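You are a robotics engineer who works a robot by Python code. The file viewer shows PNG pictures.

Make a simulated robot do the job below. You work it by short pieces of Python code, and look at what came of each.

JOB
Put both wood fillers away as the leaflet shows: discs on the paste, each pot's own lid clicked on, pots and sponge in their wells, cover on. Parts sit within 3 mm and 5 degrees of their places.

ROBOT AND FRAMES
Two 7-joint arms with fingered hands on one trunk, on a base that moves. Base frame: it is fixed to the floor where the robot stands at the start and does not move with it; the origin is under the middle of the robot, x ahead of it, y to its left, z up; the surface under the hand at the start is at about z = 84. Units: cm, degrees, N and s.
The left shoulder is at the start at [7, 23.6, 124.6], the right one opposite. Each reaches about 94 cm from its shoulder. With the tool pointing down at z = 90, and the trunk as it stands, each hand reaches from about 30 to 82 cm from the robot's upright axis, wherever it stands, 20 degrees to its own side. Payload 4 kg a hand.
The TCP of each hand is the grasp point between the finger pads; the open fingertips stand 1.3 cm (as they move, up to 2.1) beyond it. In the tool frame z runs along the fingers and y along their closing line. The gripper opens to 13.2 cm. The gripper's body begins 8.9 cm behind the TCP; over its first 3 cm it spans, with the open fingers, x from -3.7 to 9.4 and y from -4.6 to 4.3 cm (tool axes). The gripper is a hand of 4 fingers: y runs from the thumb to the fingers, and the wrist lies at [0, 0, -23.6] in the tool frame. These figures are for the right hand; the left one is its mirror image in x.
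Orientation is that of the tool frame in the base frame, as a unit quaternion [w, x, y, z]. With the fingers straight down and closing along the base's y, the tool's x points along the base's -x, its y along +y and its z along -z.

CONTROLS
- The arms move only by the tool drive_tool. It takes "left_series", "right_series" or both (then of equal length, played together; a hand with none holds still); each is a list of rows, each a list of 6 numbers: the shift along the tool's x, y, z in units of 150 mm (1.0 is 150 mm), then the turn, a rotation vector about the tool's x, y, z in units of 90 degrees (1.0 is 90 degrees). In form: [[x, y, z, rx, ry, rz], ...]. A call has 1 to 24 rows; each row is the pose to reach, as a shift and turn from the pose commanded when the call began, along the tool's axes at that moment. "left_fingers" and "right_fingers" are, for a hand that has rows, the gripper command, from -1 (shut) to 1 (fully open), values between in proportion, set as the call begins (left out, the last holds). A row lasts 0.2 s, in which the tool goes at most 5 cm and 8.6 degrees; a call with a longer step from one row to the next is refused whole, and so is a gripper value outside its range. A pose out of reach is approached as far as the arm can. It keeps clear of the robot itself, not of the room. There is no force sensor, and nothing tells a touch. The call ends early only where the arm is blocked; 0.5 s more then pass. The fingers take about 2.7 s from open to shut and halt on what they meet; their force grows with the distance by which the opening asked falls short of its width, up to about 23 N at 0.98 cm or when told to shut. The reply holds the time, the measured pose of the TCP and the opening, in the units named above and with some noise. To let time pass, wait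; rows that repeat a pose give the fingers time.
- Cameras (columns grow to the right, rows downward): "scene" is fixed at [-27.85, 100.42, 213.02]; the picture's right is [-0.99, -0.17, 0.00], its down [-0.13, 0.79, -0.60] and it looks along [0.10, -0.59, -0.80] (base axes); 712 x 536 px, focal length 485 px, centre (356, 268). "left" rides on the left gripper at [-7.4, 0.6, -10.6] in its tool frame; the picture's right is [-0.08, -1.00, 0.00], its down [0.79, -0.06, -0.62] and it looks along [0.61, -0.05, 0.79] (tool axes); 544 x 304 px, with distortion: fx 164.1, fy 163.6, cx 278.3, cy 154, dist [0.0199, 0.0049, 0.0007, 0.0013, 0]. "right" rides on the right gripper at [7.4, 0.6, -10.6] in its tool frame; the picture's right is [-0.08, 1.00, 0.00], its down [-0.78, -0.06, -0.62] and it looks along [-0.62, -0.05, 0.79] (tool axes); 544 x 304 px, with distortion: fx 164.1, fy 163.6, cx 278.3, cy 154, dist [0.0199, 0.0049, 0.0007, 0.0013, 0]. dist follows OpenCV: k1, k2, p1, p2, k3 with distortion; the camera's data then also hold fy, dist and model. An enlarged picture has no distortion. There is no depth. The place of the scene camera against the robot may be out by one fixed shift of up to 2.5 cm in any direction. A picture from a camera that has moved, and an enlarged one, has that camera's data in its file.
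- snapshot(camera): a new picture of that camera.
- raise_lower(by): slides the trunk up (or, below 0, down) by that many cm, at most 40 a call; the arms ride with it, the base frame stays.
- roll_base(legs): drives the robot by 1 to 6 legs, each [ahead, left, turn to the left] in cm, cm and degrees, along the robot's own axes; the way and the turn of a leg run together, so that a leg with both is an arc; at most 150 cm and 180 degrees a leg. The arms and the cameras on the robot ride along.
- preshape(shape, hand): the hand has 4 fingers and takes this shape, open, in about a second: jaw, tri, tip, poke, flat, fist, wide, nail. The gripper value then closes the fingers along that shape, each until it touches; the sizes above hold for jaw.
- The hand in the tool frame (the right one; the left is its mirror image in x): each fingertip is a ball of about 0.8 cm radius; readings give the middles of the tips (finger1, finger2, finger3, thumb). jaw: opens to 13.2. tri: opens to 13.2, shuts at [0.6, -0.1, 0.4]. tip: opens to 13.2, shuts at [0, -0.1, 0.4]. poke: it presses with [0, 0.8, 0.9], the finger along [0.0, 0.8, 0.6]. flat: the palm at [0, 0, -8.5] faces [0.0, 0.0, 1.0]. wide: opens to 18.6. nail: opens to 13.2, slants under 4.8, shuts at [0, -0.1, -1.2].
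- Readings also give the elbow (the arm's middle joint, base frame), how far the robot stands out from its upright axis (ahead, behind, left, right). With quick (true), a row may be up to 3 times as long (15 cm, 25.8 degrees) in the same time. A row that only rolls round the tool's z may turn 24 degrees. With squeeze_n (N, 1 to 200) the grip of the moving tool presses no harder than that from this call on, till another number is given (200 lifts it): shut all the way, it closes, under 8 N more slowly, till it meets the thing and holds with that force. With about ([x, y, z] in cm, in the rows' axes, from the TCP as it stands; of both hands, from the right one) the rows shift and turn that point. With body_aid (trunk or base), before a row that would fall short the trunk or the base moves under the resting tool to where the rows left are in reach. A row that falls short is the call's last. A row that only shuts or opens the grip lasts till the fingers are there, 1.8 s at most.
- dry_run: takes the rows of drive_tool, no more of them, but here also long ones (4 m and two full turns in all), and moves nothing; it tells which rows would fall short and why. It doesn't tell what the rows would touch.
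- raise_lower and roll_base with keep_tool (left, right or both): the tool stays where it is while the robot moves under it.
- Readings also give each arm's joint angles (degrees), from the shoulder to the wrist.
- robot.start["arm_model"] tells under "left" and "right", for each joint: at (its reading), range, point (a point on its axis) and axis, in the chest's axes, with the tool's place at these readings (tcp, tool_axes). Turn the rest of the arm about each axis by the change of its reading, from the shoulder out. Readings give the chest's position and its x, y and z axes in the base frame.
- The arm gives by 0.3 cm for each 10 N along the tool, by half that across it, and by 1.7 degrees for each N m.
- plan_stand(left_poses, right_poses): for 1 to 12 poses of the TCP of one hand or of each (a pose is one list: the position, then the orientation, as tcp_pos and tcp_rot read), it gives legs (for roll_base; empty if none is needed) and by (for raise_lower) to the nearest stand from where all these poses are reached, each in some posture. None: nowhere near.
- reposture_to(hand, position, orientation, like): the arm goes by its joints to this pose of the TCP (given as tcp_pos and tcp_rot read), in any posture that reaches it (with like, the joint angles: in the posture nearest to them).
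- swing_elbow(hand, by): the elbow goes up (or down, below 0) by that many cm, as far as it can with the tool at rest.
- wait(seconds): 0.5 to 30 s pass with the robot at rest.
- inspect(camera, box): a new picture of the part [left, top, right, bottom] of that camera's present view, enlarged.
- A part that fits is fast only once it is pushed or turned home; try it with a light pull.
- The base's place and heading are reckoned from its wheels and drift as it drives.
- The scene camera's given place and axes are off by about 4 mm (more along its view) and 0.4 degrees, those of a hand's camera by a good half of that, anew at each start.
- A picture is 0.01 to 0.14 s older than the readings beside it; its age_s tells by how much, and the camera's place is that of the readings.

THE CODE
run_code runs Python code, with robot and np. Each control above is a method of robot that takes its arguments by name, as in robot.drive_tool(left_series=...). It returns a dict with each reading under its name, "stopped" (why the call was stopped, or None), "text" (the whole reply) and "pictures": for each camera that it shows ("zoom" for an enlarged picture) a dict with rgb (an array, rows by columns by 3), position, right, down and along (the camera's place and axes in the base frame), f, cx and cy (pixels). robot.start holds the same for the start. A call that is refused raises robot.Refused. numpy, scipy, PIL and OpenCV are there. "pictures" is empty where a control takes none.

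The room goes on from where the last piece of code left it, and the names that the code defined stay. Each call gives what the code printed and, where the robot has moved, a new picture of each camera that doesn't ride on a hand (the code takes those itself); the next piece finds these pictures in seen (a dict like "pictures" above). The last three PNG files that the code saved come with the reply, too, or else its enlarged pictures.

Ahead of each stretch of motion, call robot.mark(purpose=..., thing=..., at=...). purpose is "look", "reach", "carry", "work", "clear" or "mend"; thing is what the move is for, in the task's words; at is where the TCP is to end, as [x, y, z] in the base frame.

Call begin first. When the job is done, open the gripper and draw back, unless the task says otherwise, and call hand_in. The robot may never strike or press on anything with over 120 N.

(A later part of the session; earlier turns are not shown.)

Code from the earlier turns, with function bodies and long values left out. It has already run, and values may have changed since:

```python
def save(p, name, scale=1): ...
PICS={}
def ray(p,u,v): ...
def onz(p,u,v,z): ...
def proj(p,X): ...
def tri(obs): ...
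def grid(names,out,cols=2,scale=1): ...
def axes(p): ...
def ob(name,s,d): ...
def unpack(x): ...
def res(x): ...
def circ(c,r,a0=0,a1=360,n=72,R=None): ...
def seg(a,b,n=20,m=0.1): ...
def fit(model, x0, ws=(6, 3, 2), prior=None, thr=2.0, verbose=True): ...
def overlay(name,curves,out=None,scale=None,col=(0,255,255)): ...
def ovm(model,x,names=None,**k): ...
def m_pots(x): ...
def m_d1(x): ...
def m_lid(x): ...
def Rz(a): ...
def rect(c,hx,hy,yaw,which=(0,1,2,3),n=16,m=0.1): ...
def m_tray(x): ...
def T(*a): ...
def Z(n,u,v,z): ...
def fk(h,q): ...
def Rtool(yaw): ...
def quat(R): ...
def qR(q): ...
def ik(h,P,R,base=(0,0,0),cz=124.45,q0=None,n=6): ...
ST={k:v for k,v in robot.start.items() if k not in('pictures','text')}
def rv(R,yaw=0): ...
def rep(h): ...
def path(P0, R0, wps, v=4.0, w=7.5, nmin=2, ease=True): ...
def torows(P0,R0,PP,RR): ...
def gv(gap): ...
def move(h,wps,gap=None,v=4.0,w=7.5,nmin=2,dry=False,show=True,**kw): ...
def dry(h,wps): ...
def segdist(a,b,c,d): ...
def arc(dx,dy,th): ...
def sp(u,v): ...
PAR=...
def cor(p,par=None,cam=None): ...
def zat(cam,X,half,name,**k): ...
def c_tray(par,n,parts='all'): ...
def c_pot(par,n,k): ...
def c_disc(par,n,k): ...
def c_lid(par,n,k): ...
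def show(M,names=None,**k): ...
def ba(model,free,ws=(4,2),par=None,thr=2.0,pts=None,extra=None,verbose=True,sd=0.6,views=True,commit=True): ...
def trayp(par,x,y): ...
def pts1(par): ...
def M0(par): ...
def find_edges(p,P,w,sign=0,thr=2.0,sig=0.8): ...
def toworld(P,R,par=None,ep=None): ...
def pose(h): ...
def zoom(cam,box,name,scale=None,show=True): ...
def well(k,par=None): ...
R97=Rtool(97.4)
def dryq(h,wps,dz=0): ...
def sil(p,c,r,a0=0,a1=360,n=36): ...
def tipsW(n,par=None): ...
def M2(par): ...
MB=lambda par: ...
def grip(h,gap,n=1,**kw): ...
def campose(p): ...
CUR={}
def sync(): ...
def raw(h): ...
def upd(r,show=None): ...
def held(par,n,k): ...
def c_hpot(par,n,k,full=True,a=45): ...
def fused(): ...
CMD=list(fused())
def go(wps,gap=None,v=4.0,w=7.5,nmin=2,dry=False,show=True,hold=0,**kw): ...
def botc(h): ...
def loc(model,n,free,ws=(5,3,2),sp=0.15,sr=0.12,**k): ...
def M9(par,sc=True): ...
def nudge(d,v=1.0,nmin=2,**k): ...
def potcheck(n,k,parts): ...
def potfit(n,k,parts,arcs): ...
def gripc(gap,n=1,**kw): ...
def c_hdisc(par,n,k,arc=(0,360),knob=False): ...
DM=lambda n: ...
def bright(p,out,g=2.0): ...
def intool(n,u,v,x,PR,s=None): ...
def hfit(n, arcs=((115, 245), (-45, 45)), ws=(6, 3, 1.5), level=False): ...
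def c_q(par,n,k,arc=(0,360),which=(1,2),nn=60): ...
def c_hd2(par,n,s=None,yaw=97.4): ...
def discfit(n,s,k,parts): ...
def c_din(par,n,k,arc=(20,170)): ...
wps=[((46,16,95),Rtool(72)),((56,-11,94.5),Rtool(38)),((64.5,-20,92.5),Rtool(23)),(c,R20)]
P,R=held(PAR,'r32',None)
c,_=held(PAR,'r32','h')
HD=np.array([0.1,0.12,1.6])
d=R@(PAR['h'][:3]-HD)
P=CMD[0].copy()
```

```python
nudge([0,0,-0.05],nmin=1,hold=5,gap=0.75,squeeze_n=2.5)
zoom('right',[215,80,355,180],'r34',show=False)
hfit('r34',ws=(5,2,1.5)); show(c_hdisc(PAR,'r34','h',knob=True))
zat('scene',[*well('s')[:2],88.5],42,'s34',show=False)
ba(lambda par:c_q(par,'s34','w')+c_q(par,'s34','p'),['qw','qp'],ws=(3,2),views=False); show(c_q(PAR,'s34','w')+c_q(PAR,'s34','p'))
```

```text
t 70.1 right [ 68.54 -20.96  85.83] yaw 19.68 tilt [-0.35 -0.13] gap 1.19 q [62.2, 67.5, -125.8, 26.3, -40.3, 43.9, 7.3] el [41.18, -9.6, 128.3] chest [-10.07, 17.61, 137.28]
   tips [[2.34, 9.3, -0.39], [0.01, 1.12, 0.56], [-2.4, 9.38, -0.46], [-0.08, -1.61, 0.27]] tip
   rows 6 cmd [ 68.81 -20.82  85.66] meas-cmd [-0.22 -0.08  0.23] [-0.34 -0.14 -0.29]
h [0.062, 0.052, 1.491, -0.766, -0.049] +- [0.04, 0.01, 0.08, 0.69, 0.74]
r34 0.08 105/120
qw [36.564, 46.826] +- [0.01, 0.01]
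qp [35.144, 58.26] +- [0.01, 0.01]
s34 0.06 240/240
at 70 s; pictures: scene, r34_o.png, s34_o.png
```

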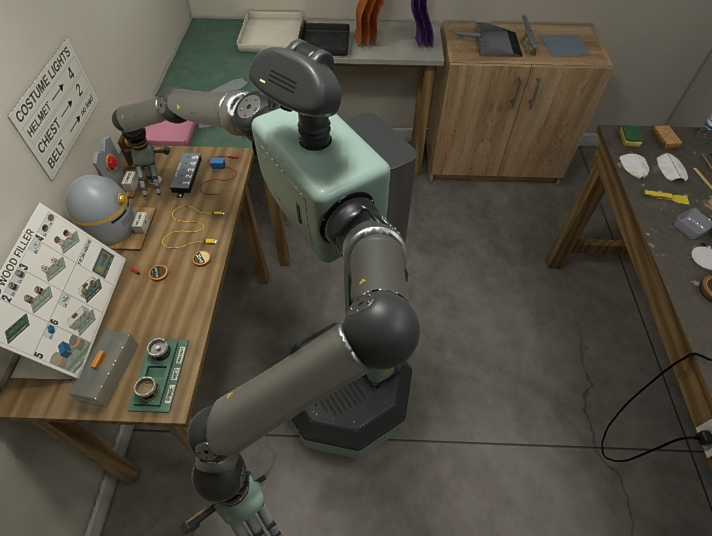

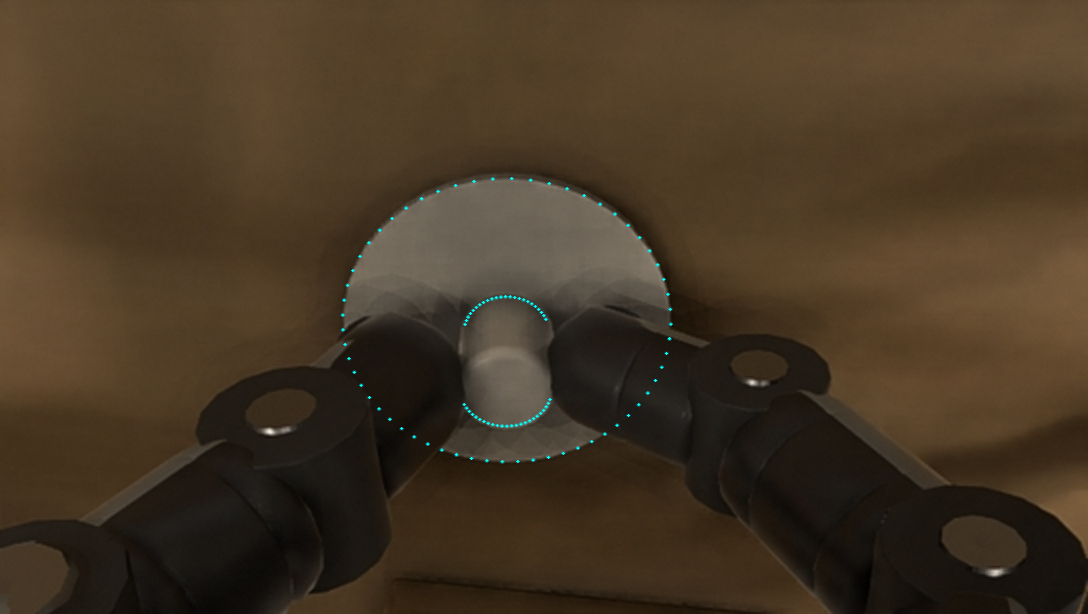

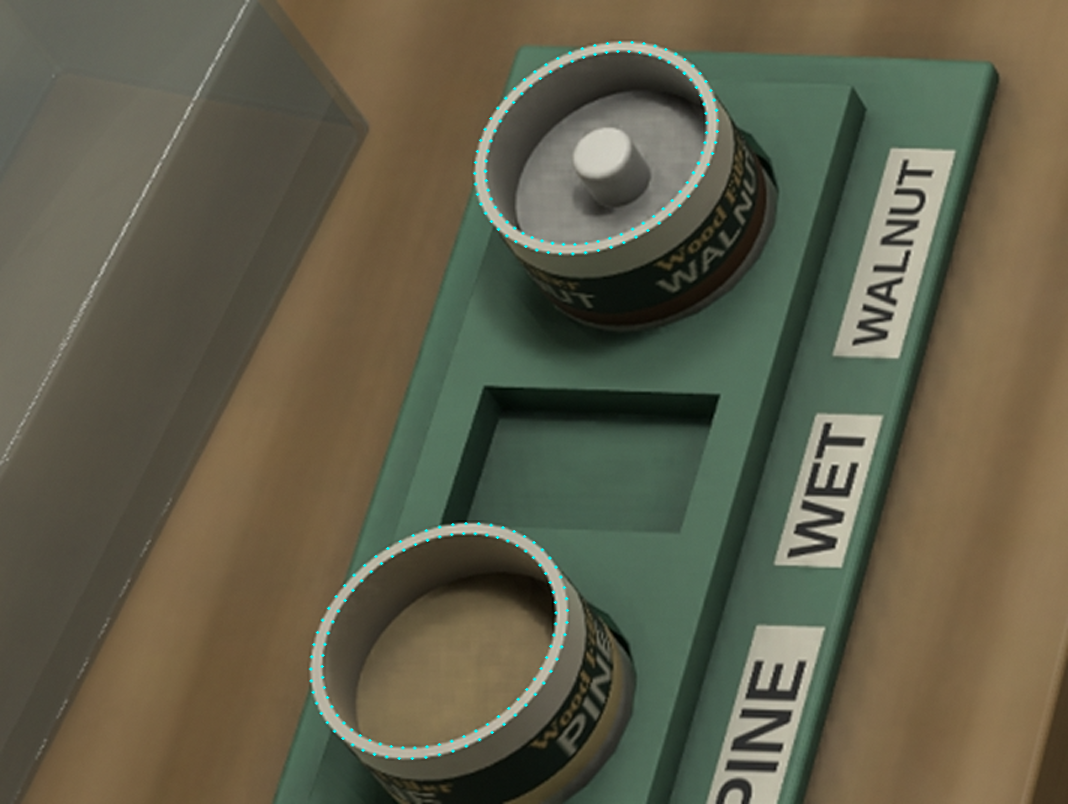

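```python
robot.mark(purpose='carry',thing='second disc',at=[35.3,58.4,90.7])
nudge([0,0,1.5],v=0.45)
zoom('right',[215,80,355,180],'r35',show=False)
def hfit2(n,ws=(5,3,2)):
    def M(par):
        m=c_hd2(par,n); m[0]=(m[0][0],m[0][1],1); return m
    return ba(M,['h'],ws=ws,views=False)
hfit2('r35'); show(c_hdisc(PAR,'r35','h',knob=True))
```

```text
t 71.4 right [ 68.45 -20.92  87.5 ] yaw 19.73 tilt [-0.25 -0.12] gap 1.19 q [66.9, 69.9, -125.8, 29.7, -44.6, 41.0, 3.8] el [41.23, -10.46, 130.16] chest [-10.07, 17.61, 137.28]
   tips [[2.34, 9.3, -0.39], [0.01, 1.12, 0.56], [-2.3, 9.24, -0.52], [-0.08, -1.61, 0.27]] tip
   rows 5 cmd [ 68.81 -20.82  87.16] meas-cmd [-0.35 -0.12  0.37] [-0.27 -0.17 -0.3 ]
h [0.023, 0.051, 1.566, -0.606, -0.745] +- [0.03, 0.01, 0.06, 1.29, 0.7]
r35 0.09 74/76
at 71 s; pictures: scene, r35_o.png
```

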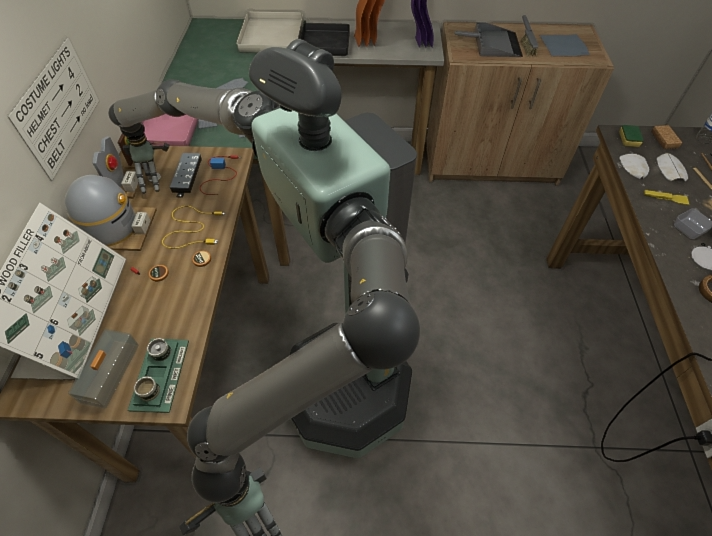

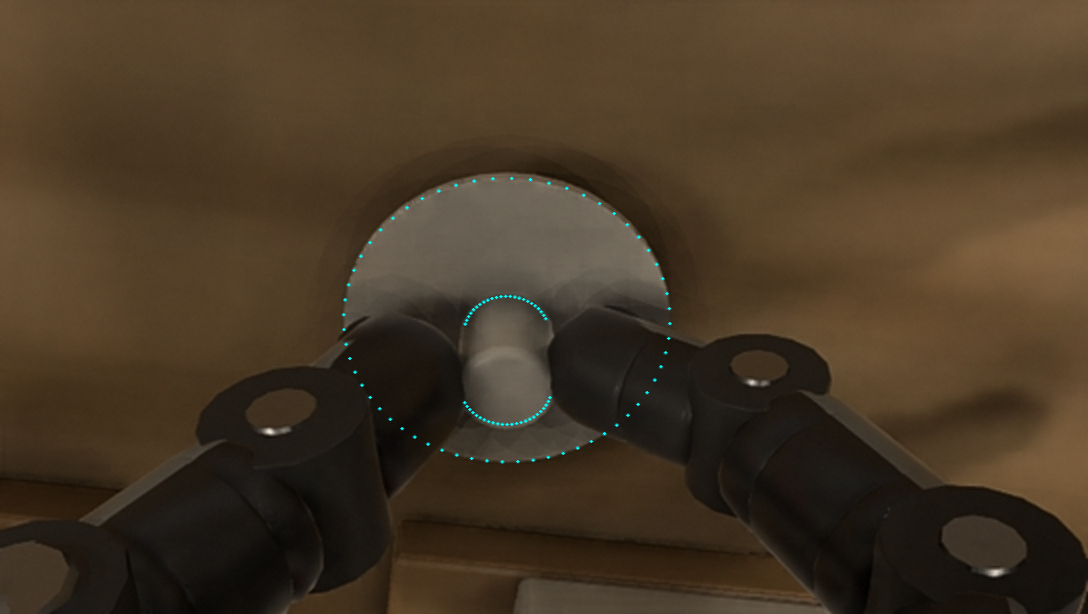

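```python
tgt=np.array([*PAR['qp'],89.77+0.8])-R97@PAR['h'][:3]-[0.1,0.18,-0.05]
wps=[((66.5,-20.3,91.5),Rtool(22)),((56,-9,94.5),Rtool(38)),((45,18,95),Rtool(72)),((37,46,94.3),Rtool(95)),(tgt+[0.2,-1.5,1.0],R97),(tgt,R97)]
go(wps,v=4.3,dry=True)
PP_,RR_=path(*CMD,wps,4.3,7.5); print(len(PP_))
if len(PP_)<=24:
    go(wps,v=4.3)
    zoom('right',[205,60,365,190],'r36',show=False); zat('scene',[*PAR['qp'],90],22,'s36',show=False)
    hfit2('r36'); show(c_hd2(PAR,'r36','s36')+c_q(PAR,'r36','p')+c_q(PAR,'s36','p')+c_tray(PAR,'r36'))
```

```text
24 every row is in reach
24
t 77.3 right [35.13 58.27 92.11] yaw 97.31 tilt [ 0.1  -0.25] gap 1.19 q [84.9, -1.3, -112.5, 53.0, -68.5, 8.6, 2.9] el [33.67, 30.56, 133.34] chest [-10.22, 17.91, 137.47]
   tips [[2.34, 9.3, -0.39], [0.01, 1.12, 0.56], [-2.3, 9.24, -0.52], [-0.08, -1.61, 0.27]] tip
   rows 24 cmd [35.09 58.11 92.19] meas-cmd [ 0.06  0.17 -0.14] [ 0.13 -0.22 -0.09]
h [0.013, 0.011, 1.555, -1.087, -0.535] +- [0.04, 0.01, 0.09, 2.05, 1.05]
r36 0.15 69/76
at 77 s; pictures: scene, r36_o.png, s36_o.png
```

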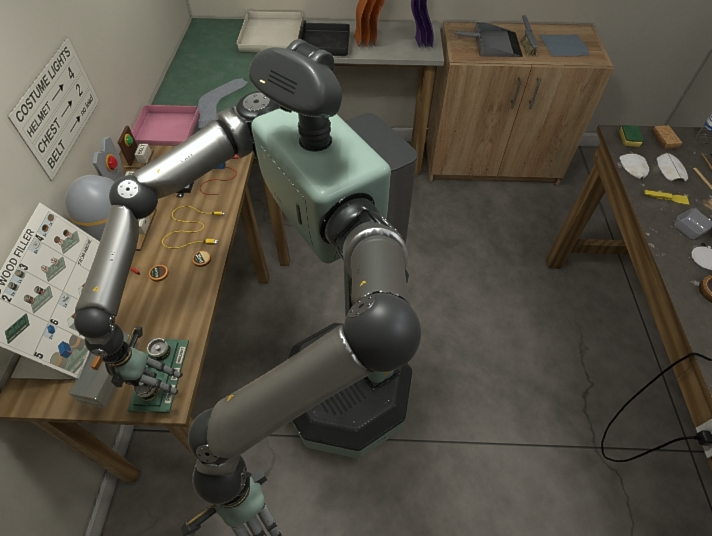

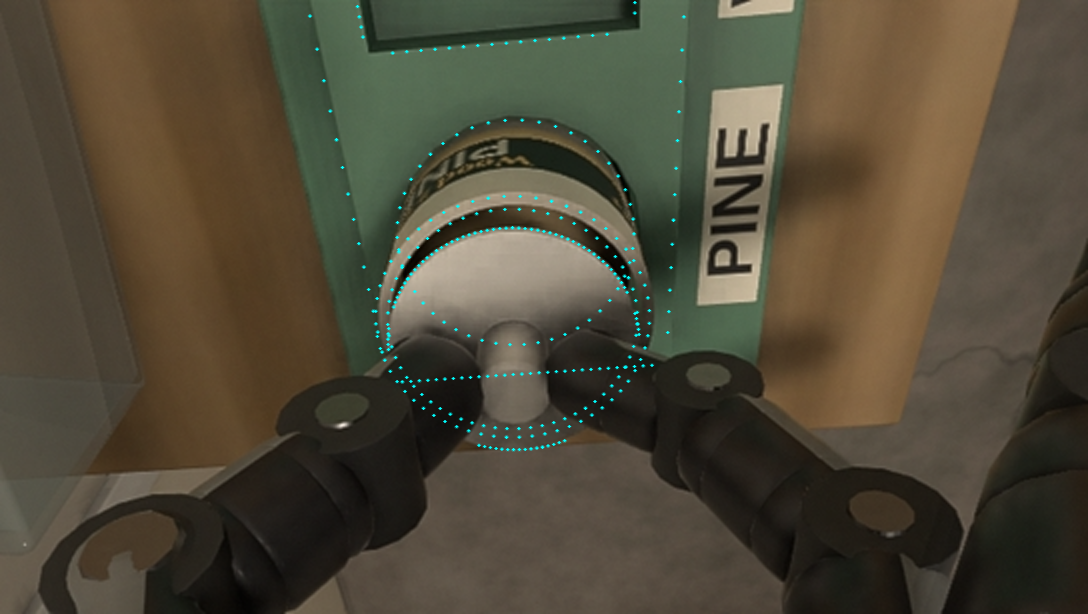

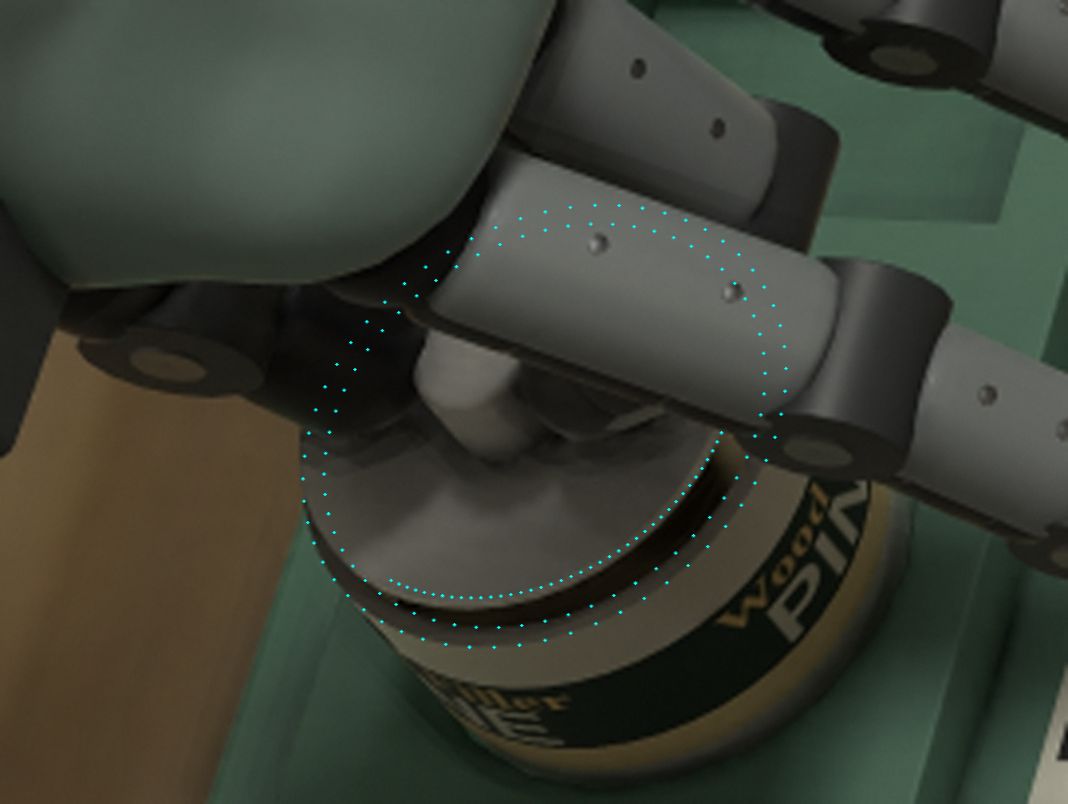

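```python
PPARTS2=['r1',('b0',0.6,0.85),('b2',0.15,0.4)]
e=discfit('r36','s36','p',PPARTS2)
```

```text
v_right_77.3 [-0.077, 0.019, 0.062, -0.004, -0.028, 0.011] +- [0.04, 0.04, 0.04, 0.12, 0.11, 0.11]
r36 0.08 76/76
   tool [35.21 58.33 92.08] yaw 97.29 vs cmd [ 0.12  0.22 -0.11] [ 0.11 -0.26 -0.11]
v_right_77.3 [-0.065, 0.058, 0.071, 0.058, -0.043, -0.022] +- [0.03, 0.03, 0.04, 0.11, 0.11, 0.1]
h [-0.013, 0.005, 1.614, 0.331, -0.655] +- [0.02, 0.01, 0.05, 1.12, 0.9]
dth [0.171] +- [0.04]
qp [35.143, 58.262] +- [0.01, 0.01]
r36 0.19 186/192 | s36 0.18 78/80
   tool [35.2  58.35 92.09] yaw 97.31 vs cmd [ 0.11  0.24 -0.1 ] [ 0.05 -0.3  -0.09]
disc bottom - rim [0.06 0.11 0.53] tilt [-0.55 -0.74]
at 77 s; pictures: r36_o.png, s36_o.png
```

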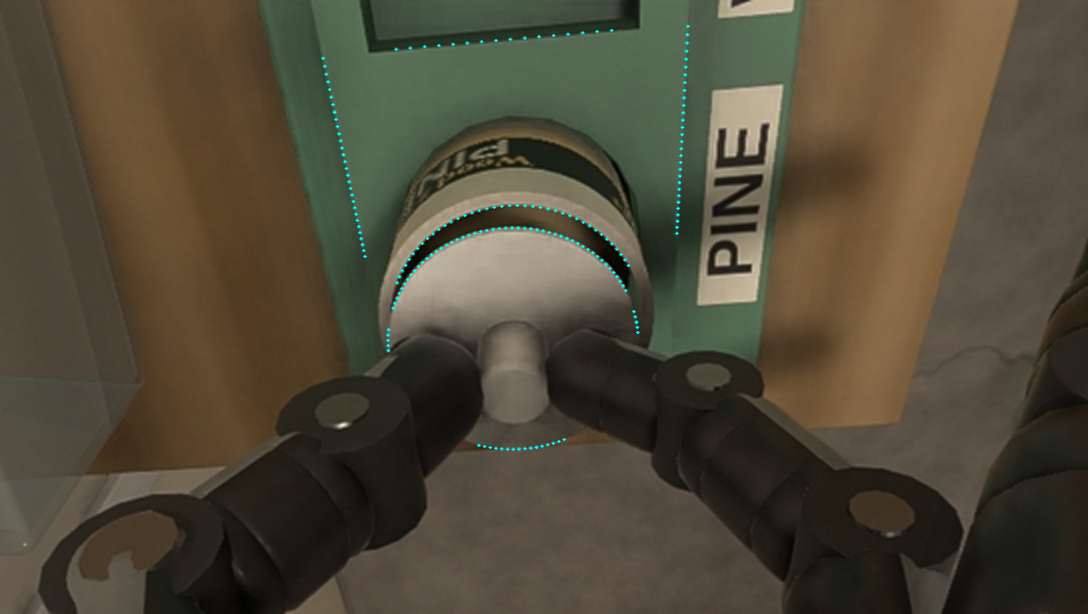

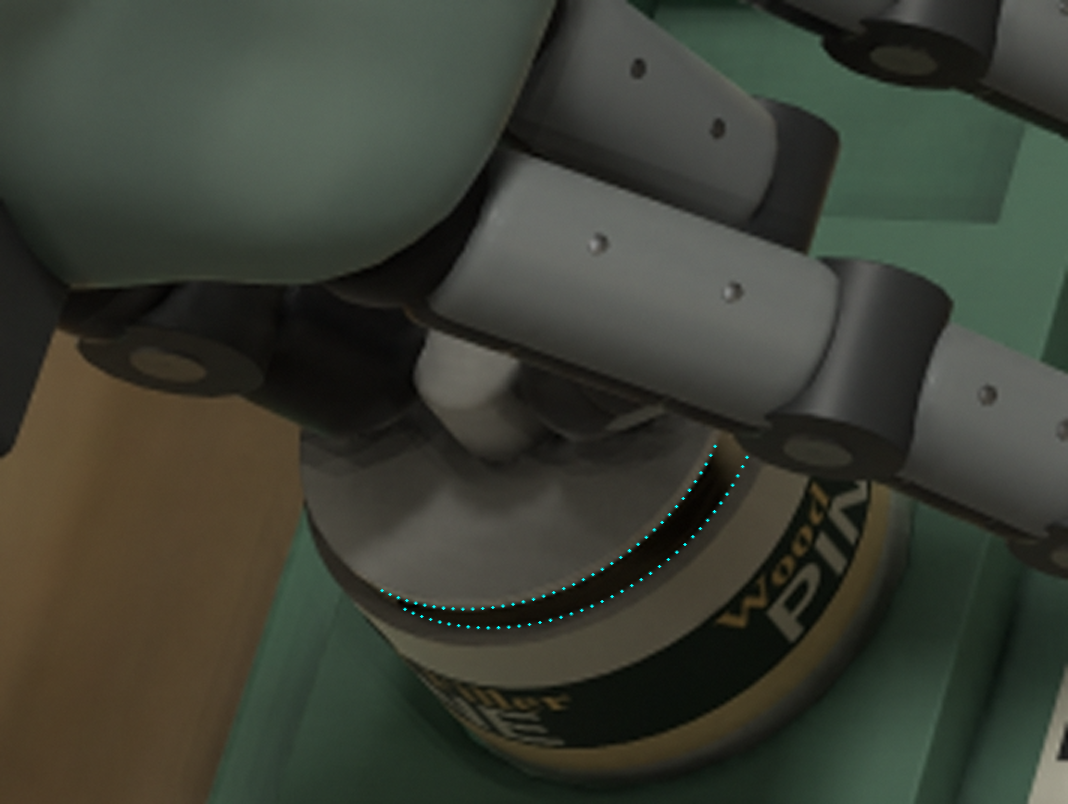

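```python
nudge([-0.08,-0.11,-0.28],nmin=1)
zoom('right',[205,60,365,190],'r37',show=False); zat('scene',[*PAR['qp'],90],22,'s37',show=False)
e=discfit('r37','s37','p',PPARTS2)
if np.hypot(*e[:2])<0.055:
    nudge([-e[0]-0.02,-e[1],-e[2]-0.88],v=0.35)
    bright(zoom('right',[215,80,355,180],'r38',show=False),'a.png',1.6); bright(zat('scene',[*PAR['qp'],90],22,'s38',show=False),'b.png',1.6)
```

```text
t 78.1 right [35.06 58.28 91.87] yaw 97.17 tilt [ 0.06 -0.18] gap 1.19 q [84.7, -1.3, -112.6, 53.0, -68.4, 8.5, 2.9] el [33.33, 30.4, 133.27] chest [-10.23, 17.92, 137.47]
   tips [[2.34, 9.3, -0.39], [0.01, 1.12, 0.56], [-2.3, 9.24, -0.52], [-0.08, -1.61, 0.27]] tip
   rows 1 cmd [35.01 58.   91.91] meas-cmd [ 0.12  0.3  -0.03] [ 0.1  -0.17 -0.21]
v_right_78.1 [-0.113, -0.004, 0.012, 0.002, -0.029, 0.001] +- [0.04, 0.04, 0.04, 0.12, 0.11, 0.11]
r37 0.06 75/76
   tool [35.18 58.29 91.86] yaw 97.15 vs cmd [ 0.17  0.29 -0.05] [ 0.06 -0.2  -0.25]
v_right_78.1 [-0.092, 0.031, 0.018, 0.058, -0.062, -0.057] +- [0.03, 0.03, 0.04, 0.11, 0.11, 0.1]
h [-0.007, 0.007, 1.613, 0.383, -0.309] +- [0.02, 0.01, 0.05, 1.05, 0.86]
dth [0.169] +- [0.04]
qp [35.143, 58.262] +- [0.01, 0.01]
r37 0.18 187/192 | s37 0.20 78/80
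   tool [35.17 58.31 91.87] yaw 97.18 vs cmd [ 0.16  0.31 -0.04] [ 0.01 -0.26 -0.22]
disc bottom - rim [0.03 0.06 0.31] tilt [-0.6  -0.37]
at 78 s; pictures: scene, r37_o.png, s37_o.png
```

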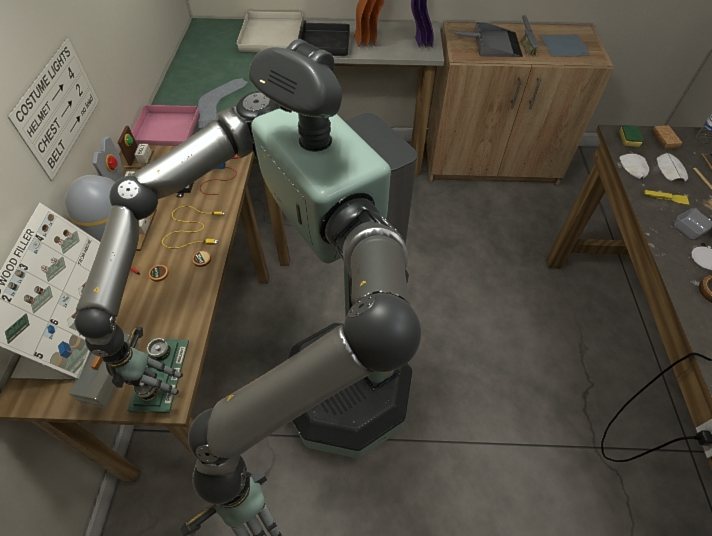

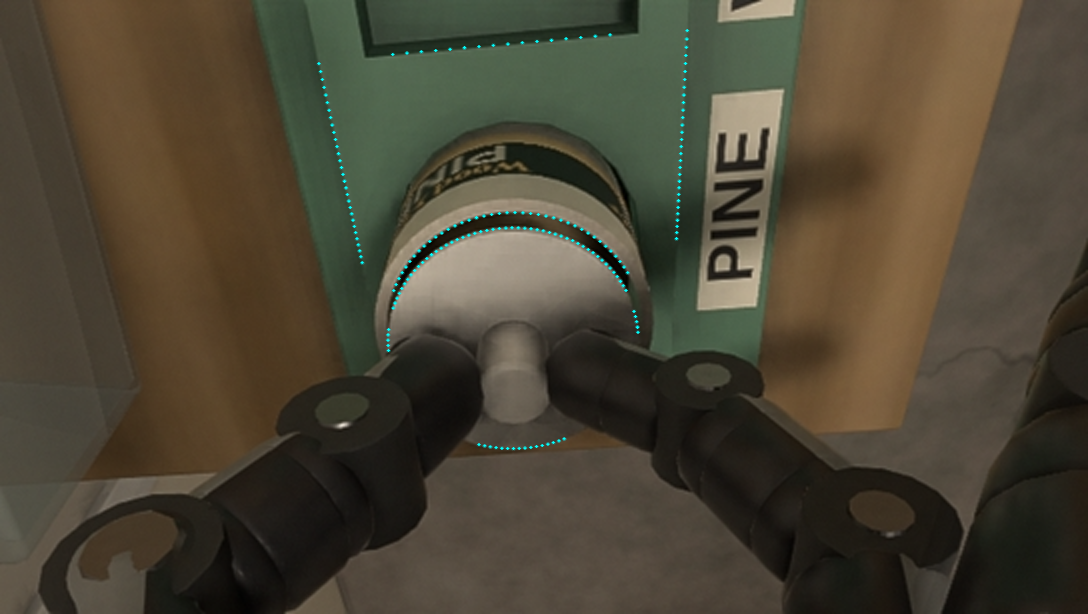

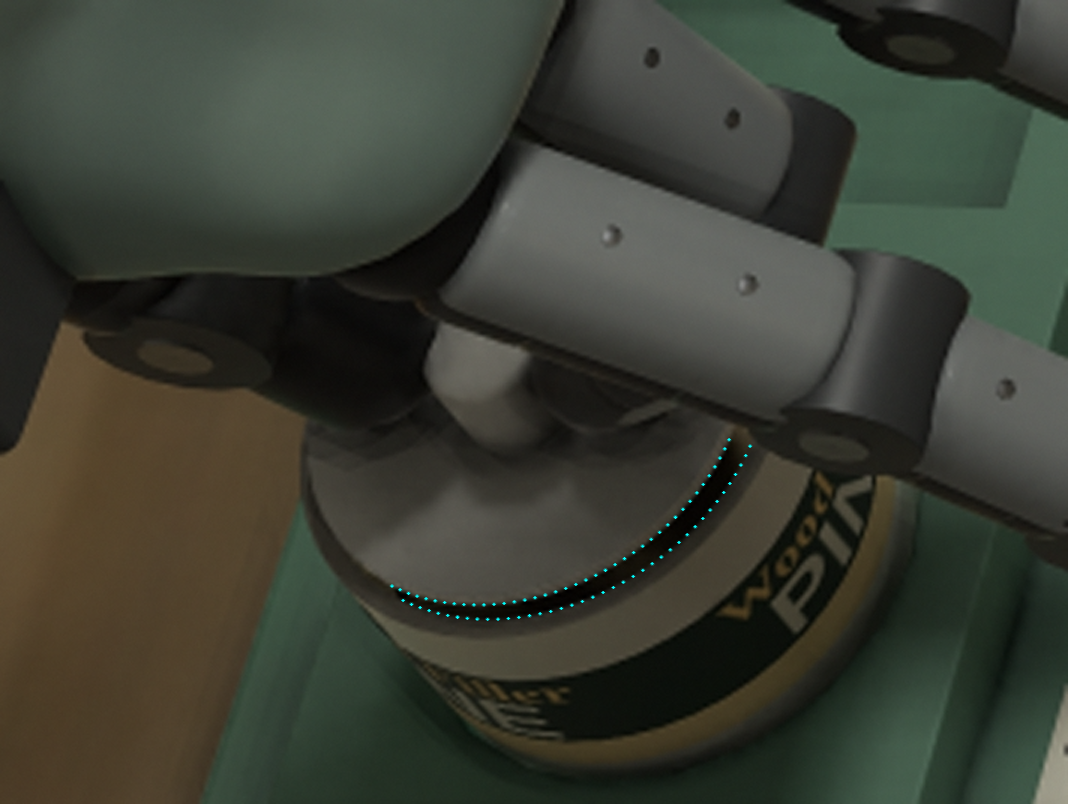

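```python
P=CMD[0].copy()
go([(P+[-0.03,-0.04,-0.2],None),(P+[-0.04,-0.04,-1.18],None)],v=0.35)
bright(zoom('right',[215,80,355,180],'r38',show=False),'a.png',1.6); bright(zat('scene',[*PAR['qp'],90],22,'s38',show=False),'b.png',1.6)
```

```text
t 79.3 right [34.89 58.14 90.64] yaw 97.18 tilt [ 0.09 -0.25] gap 1.19 q [83.5, -1.5, -113.0, 52.4, -67.5, 8.0, 2.7] el [33.51, 30.42, 132.49] chest [-10.23, 17.93, 137.47]
   tips [[2.34, 9.3, -0.39], [0.01, 1.12, 0.56], [-2.3, 9.24, -0.52], [-0.08, -1.61, 0.27]] tip
   rows 5 cmd [34.97 57.96 90.73] meas-cmd [-0.03  0.22 -0.05] [ 0.12 -0.22 -0.21]
at 79 s; pictures: scene, a.png, b.png
```

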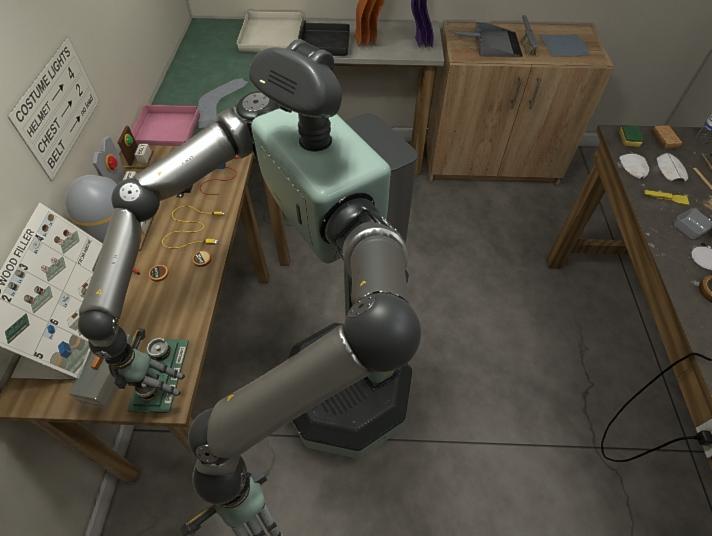

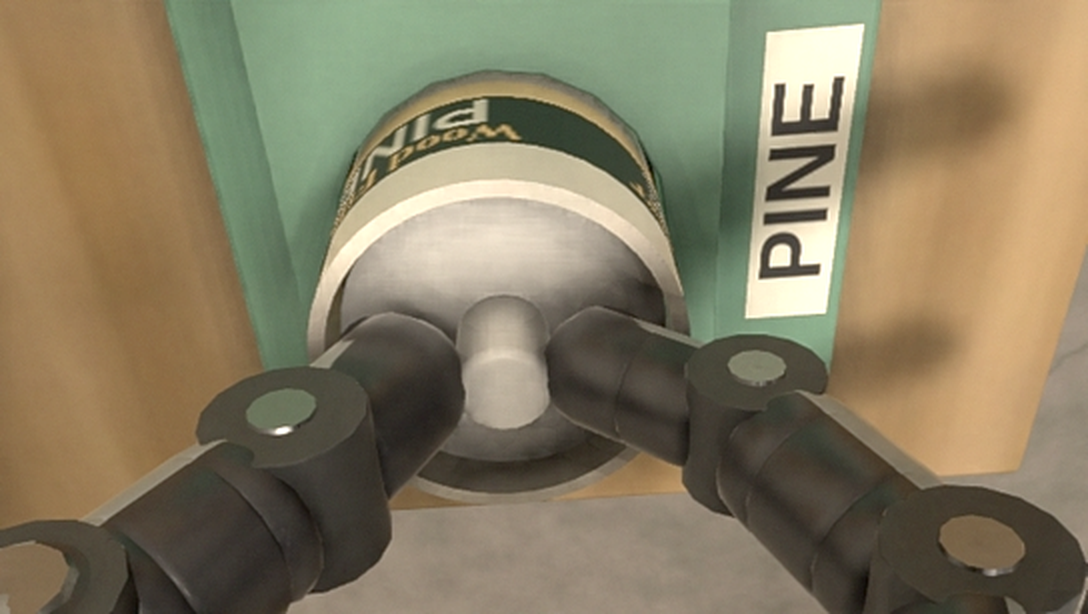

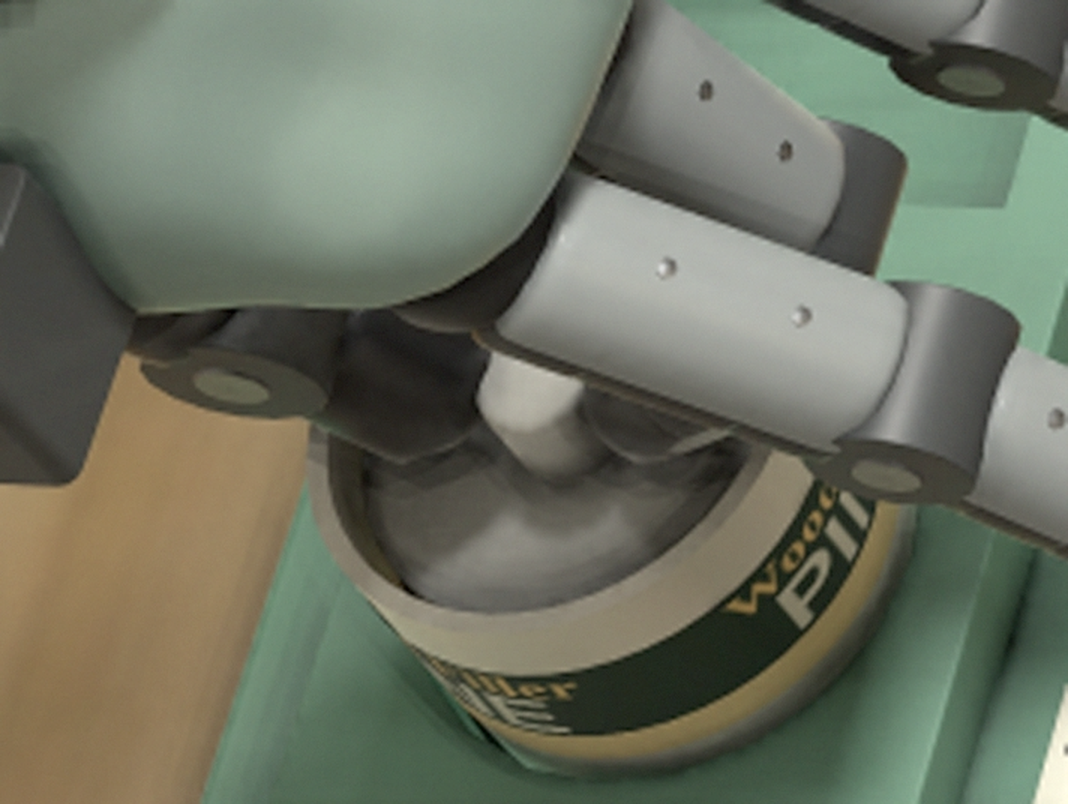

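```python
robot.mark(purpose='clear',thing='second disc',at=[float(CMD[0][0]),float(CMD[0][1]),94.0])
gripc(1.55)
nudge([0,0,3.3],v=1.5)
zoom('right',[225,70,335,150],'r39',show=False); zat('scene',[*PAR['qp'],90],22,'s39',show=False)
ba(lambda par:c_q(par,'s39','p',(20,180)),['qp'],ws=(6,4,2),views=False); print(PAR['qp']-well('p')[:2])
loc(lambda par:c_q(par,'r39','p'),'r39',[],ws=(8,4,2))
PAR['dp']=np.array([*PAR['qp'],88.03,0,0])
show(c_din(PAR,'r39','p')+c_q(PAR,'r39','p')+c_din(PAR,'s39','p',(-100,10))+c_q(PAR,'s39','p'))
```

```text
t 80.0 right [34.99 58.1  90.66] yaw 97.17 tilt [ 0.06 -0.14] gap 1.3 q [83.5, -1.5, -113.0, 52.2, -67.5, 8.1, 2.6] el [33.51, 30.42, 132.49] chest [-10.23, 17.93, 137.47]
   tips [[2.34, 9.3, -0.39], [0.0, 1.22, 0.49], [-2.3, 9.24, -0.52], [0.03, -1.77, 0.31]] tip
t 81.5 right [34.98 58.07 94.03] yaw 97.18 tilt [ 0.08 -0.23] gap 1.54 q [86.7, 0.4, -110.8, 56.6, -70.4, 8.0, 4.2] el [33.96, 30.03, 134.43] chest [-10.23, 17.93, 137.47]
   tips [[2.29, 10.12, -1.09], [0.0, 1.54, 0.51], [-2.32, 10.11, -1.19], [0.03, -1.77, 0.31]] tip
   rows 4 cmd [34.97 57.96 94.03] meas-cmd [ 0.1   0.09 -0.03] [ 0.12 -0.26 -0.21]
qp [35.099, 58.19] +- [0.0, 0.0]
s39 0.19 102/120
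[ 0.02 -0.02]
v_right_81.5 [-0.099, -0.008, 0.024, 0.004, -0.019, -0.004] +- [0.03, 0.04, 0.03, 0.11, 0.12, 0.12]
r39 0.07 88/120
   tool [35.08 58.08 94.01] yaw 97.17 vs cmd [ 0.11  0.12 -0.02] [ 0.08 -0.24 -0.23]
at 82 s; pictures: scene, r39_o.png, s39_o.png
```

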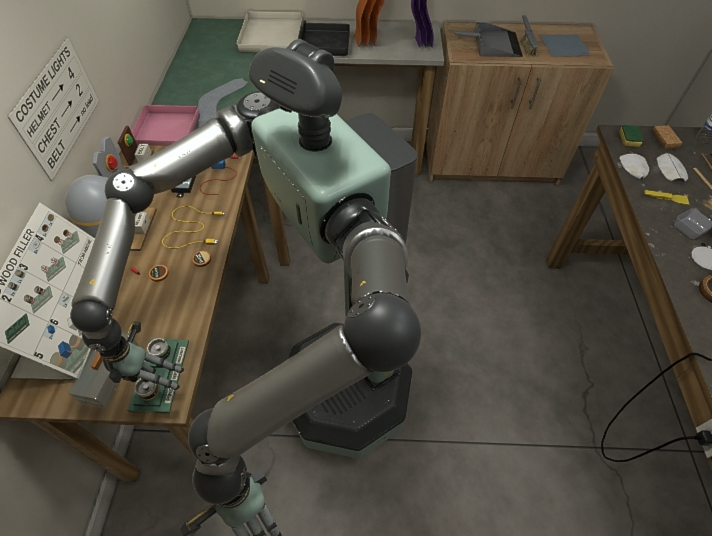

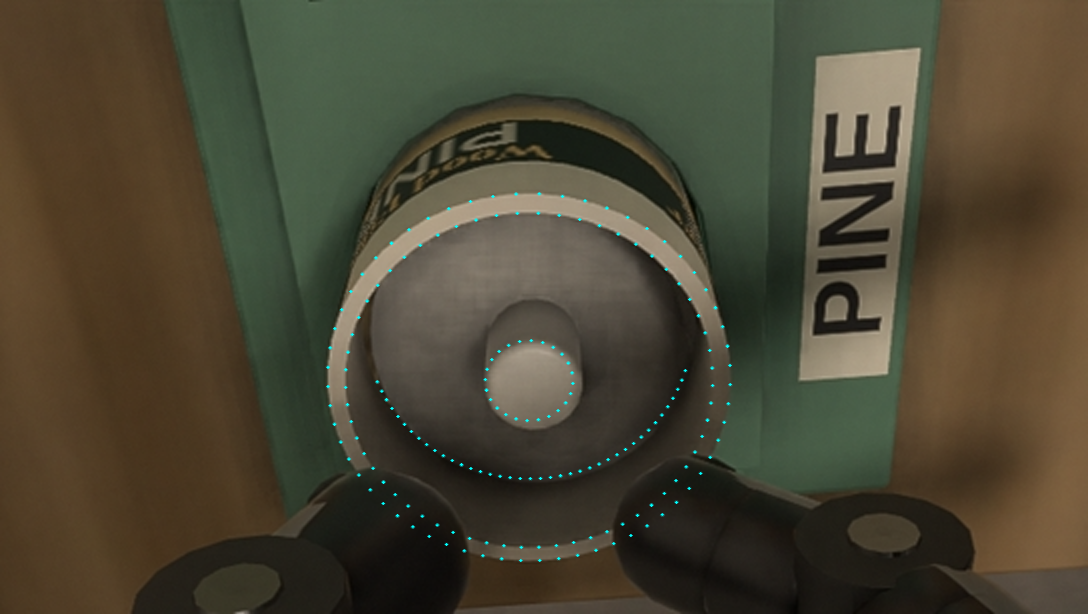

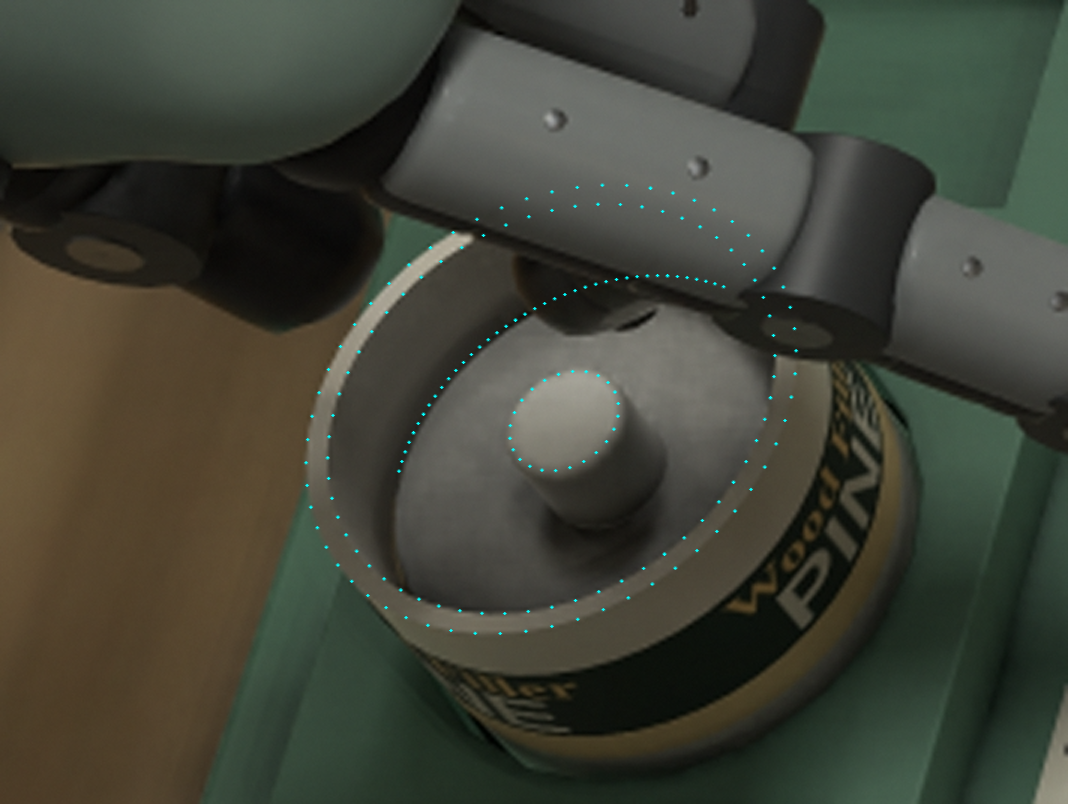

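```python
PIN=np.array([0.13,0.19,0])
c=np.array([*PAR['lp'],88.0])-R97@PIN
robot.mark(purpose='reach',thing='pine lid',at=[float(c[0]),float(c[1]),85.5])
upd(robot.preshape(shape='jaw',hand='right'),'right')
wps=[((36,42,94),R97),((37.6,18,91.5),R97),(c,R97)]
go(wps,v=4.0,gap=7.8,squeeze_n=8)
zoom('right',[190,50,380,185],'r40',show=False); zat('scene',[*PAR['lp'],87],26,'s40',show=False)
loc(lambda par:c_lid(par,'r40','lp'),'r40',[],ws=(9,5,2))
P,R=held(PAR,'r40',None); tips=np.array(ST['right_fingertips'])
for n in('r40','s40'):
    p=cor(PICS[n]); overlay(n,[m[1] for m in c_lid(PAR,n,'lp')]+[sil(p,P+R@(tips[i]+[0.1,0.15,-0.1]),r) for i,r in((0,.75),(1,.75),(2,.75),(3,.9))])
```

```text
t 82.4 right [34.96 58.06 94.  ] yaw 97.20 tilt [ 0.06 -0.21] gap 13.21 q [86.6, 0.3, -110.8, 56.6, -70.4, 8.0, 4.2] el [34.19, 30.01, 134.56] chest [-10.23, 17.93, 137.47]
   tips [[2.32, 7.39, 0.55], [-0.03, 7.21, 0.59], [-2.32, 7.48, 0.49], [-0.02, -7.19, 0.46]] jaw
t 86.1 right [37.77 11.95 88.07] yaw 97.09 tilt [-0.29 -0.41] gap 7.78 q [79.3, 75.9, -119.2, 123.3, -56.7, -23.3, -12.9] el [40.64, -12.52, 134.47] chest [-10.16, 17.8, 138.15]
   tips [[2.27, 4.66, 0.52], [-0.02, 4.76, 0.43], [-2.27, 4.69, 0.52], [0.01, -4.93, 0.31]] jaw
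   rows 13 cmd [38.09 11.68 88.  ] meas-cmd [-0.17  0.28  0.12] [-0.27 -0.36 -0.35]
v_right_86.1 [0.007, -0.14, 0.003, 0.023, 0.002, 0.001] +- [0.03, 0.03, 0.04, 0.12, 0.12, 0.12]
r40 0.06 72/72
   tool [37.77 11.84 87.98] yaw 97.09 vs cmd [-0.33  0.16 -0.02] [-0.31 -0.41 -0.31]
at 86 s; pictures: scene, r40_o.png, s40_o.png
```

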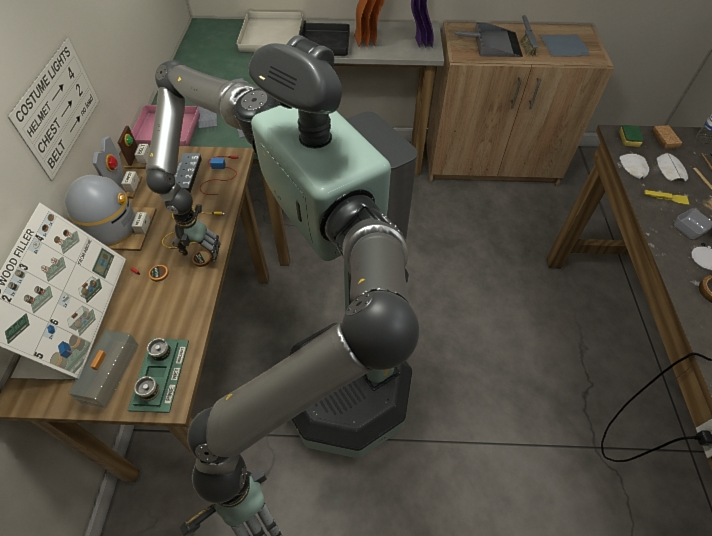

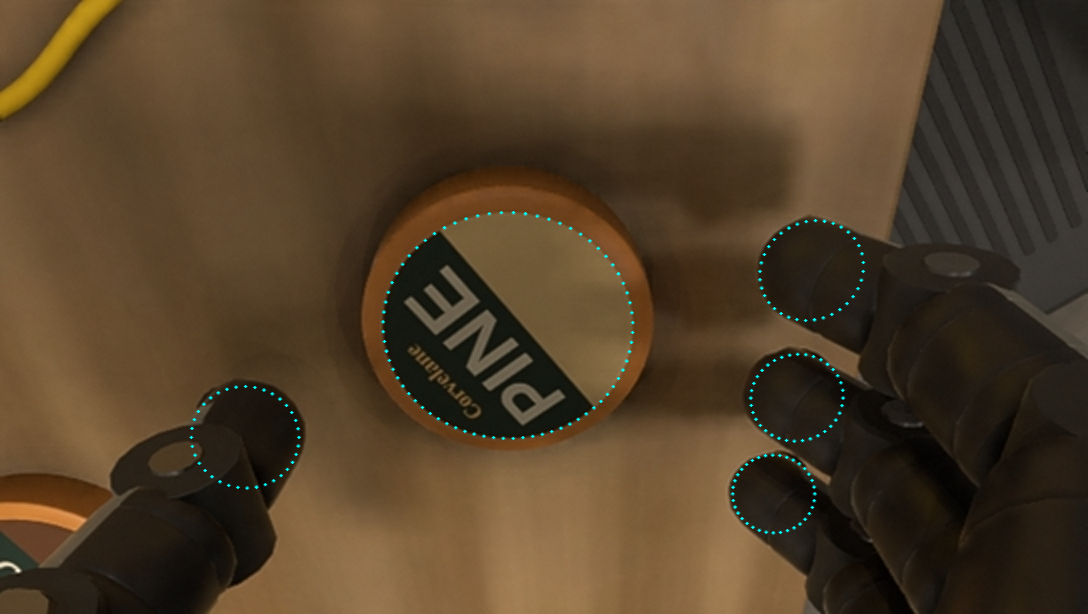

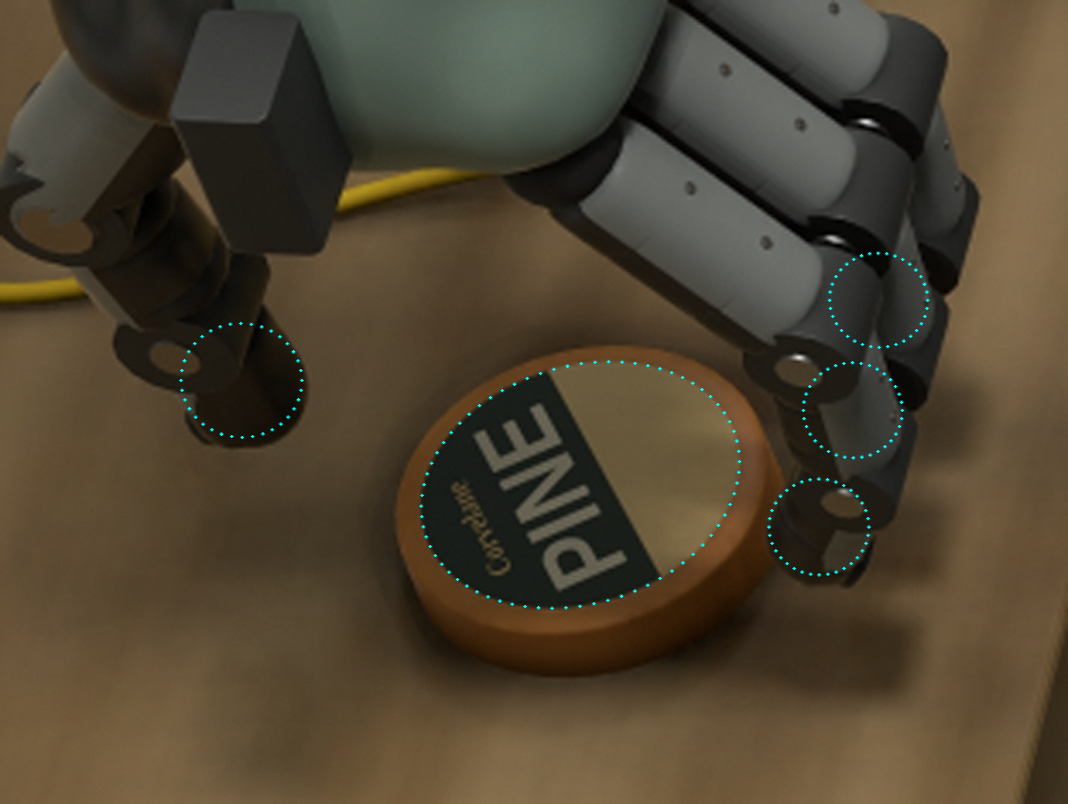

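```python
PAR['lid2']=np.array([3.0,1.1])
def c_hlid(par,n,k='h',full=False):
    c,R=held(par,n,k); M=[(n,circ(c,par['ldim'][1],R=R),0)]
    if full: M+=[(n,circ(c-R[:,2]*par['lid2'][1],par['lid2'][0],130,230,30,R=R),0)]
    return M
def lidfit(n,ws=(6,3,2),level=False,full=False,free=()):
    def ex(par):
        if not level: return np.zeros(1)
        c,R=held(par,n,'h'); return np.degrees(R[:2,2])/0.15
    ba(lambda par:c_hlid(par,n,'h',full),['h',*free],ws=ws,views=False,extra=ex); show(c_hlid(PAR,n,'h',True))
HL=np.array([0.13,0.19,0.38])
d=np.array([*PAR['lp'],PAR['ldim'][0]])-R@HL-P; print(d)
P=CMD[0].copy()
go([(P+d*[0.9,0.9,0.4],None),(P+d,None)],v=0.9)
zoom('right',[190,65,380,200],'r41',show=False)
PAR['h']=np.array([*HL,0,0]); lidfit('r41',level=True)
```

```text
[ 0.33 -0.16 -2.48]
t 87.3 right [38.26 11.79 85.42] yaw 97.13 tilt [-0.22 -0.31] gap 7.78 q [75.9, 74.1, -120.0, 119.4, -52.1, -23.8, -15.8] el [40.98, -11.64, 133.66] chest [-10.16, 17.8, 138.15]
   tips [[2.27, 4.66, 0.52], [-0.02, 4.76, 0.43], [-2.27, 4.69, 0.52], [0.01, -4.93, 0.31]] jaw
   rows 4 cmd [38.42 11.52 85.52] meas-cmd [-0.09  0.23 -0.06] [-0.22 -0.29 -0.33]
h [0.016, 0.26, 0.296, -0.279, -0.253] +- [0.02, 0.01, 0.03, 0.15, 0.15]
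r41 0.05 72/72
at 87 s; pictures: scene, r41_o.png
```

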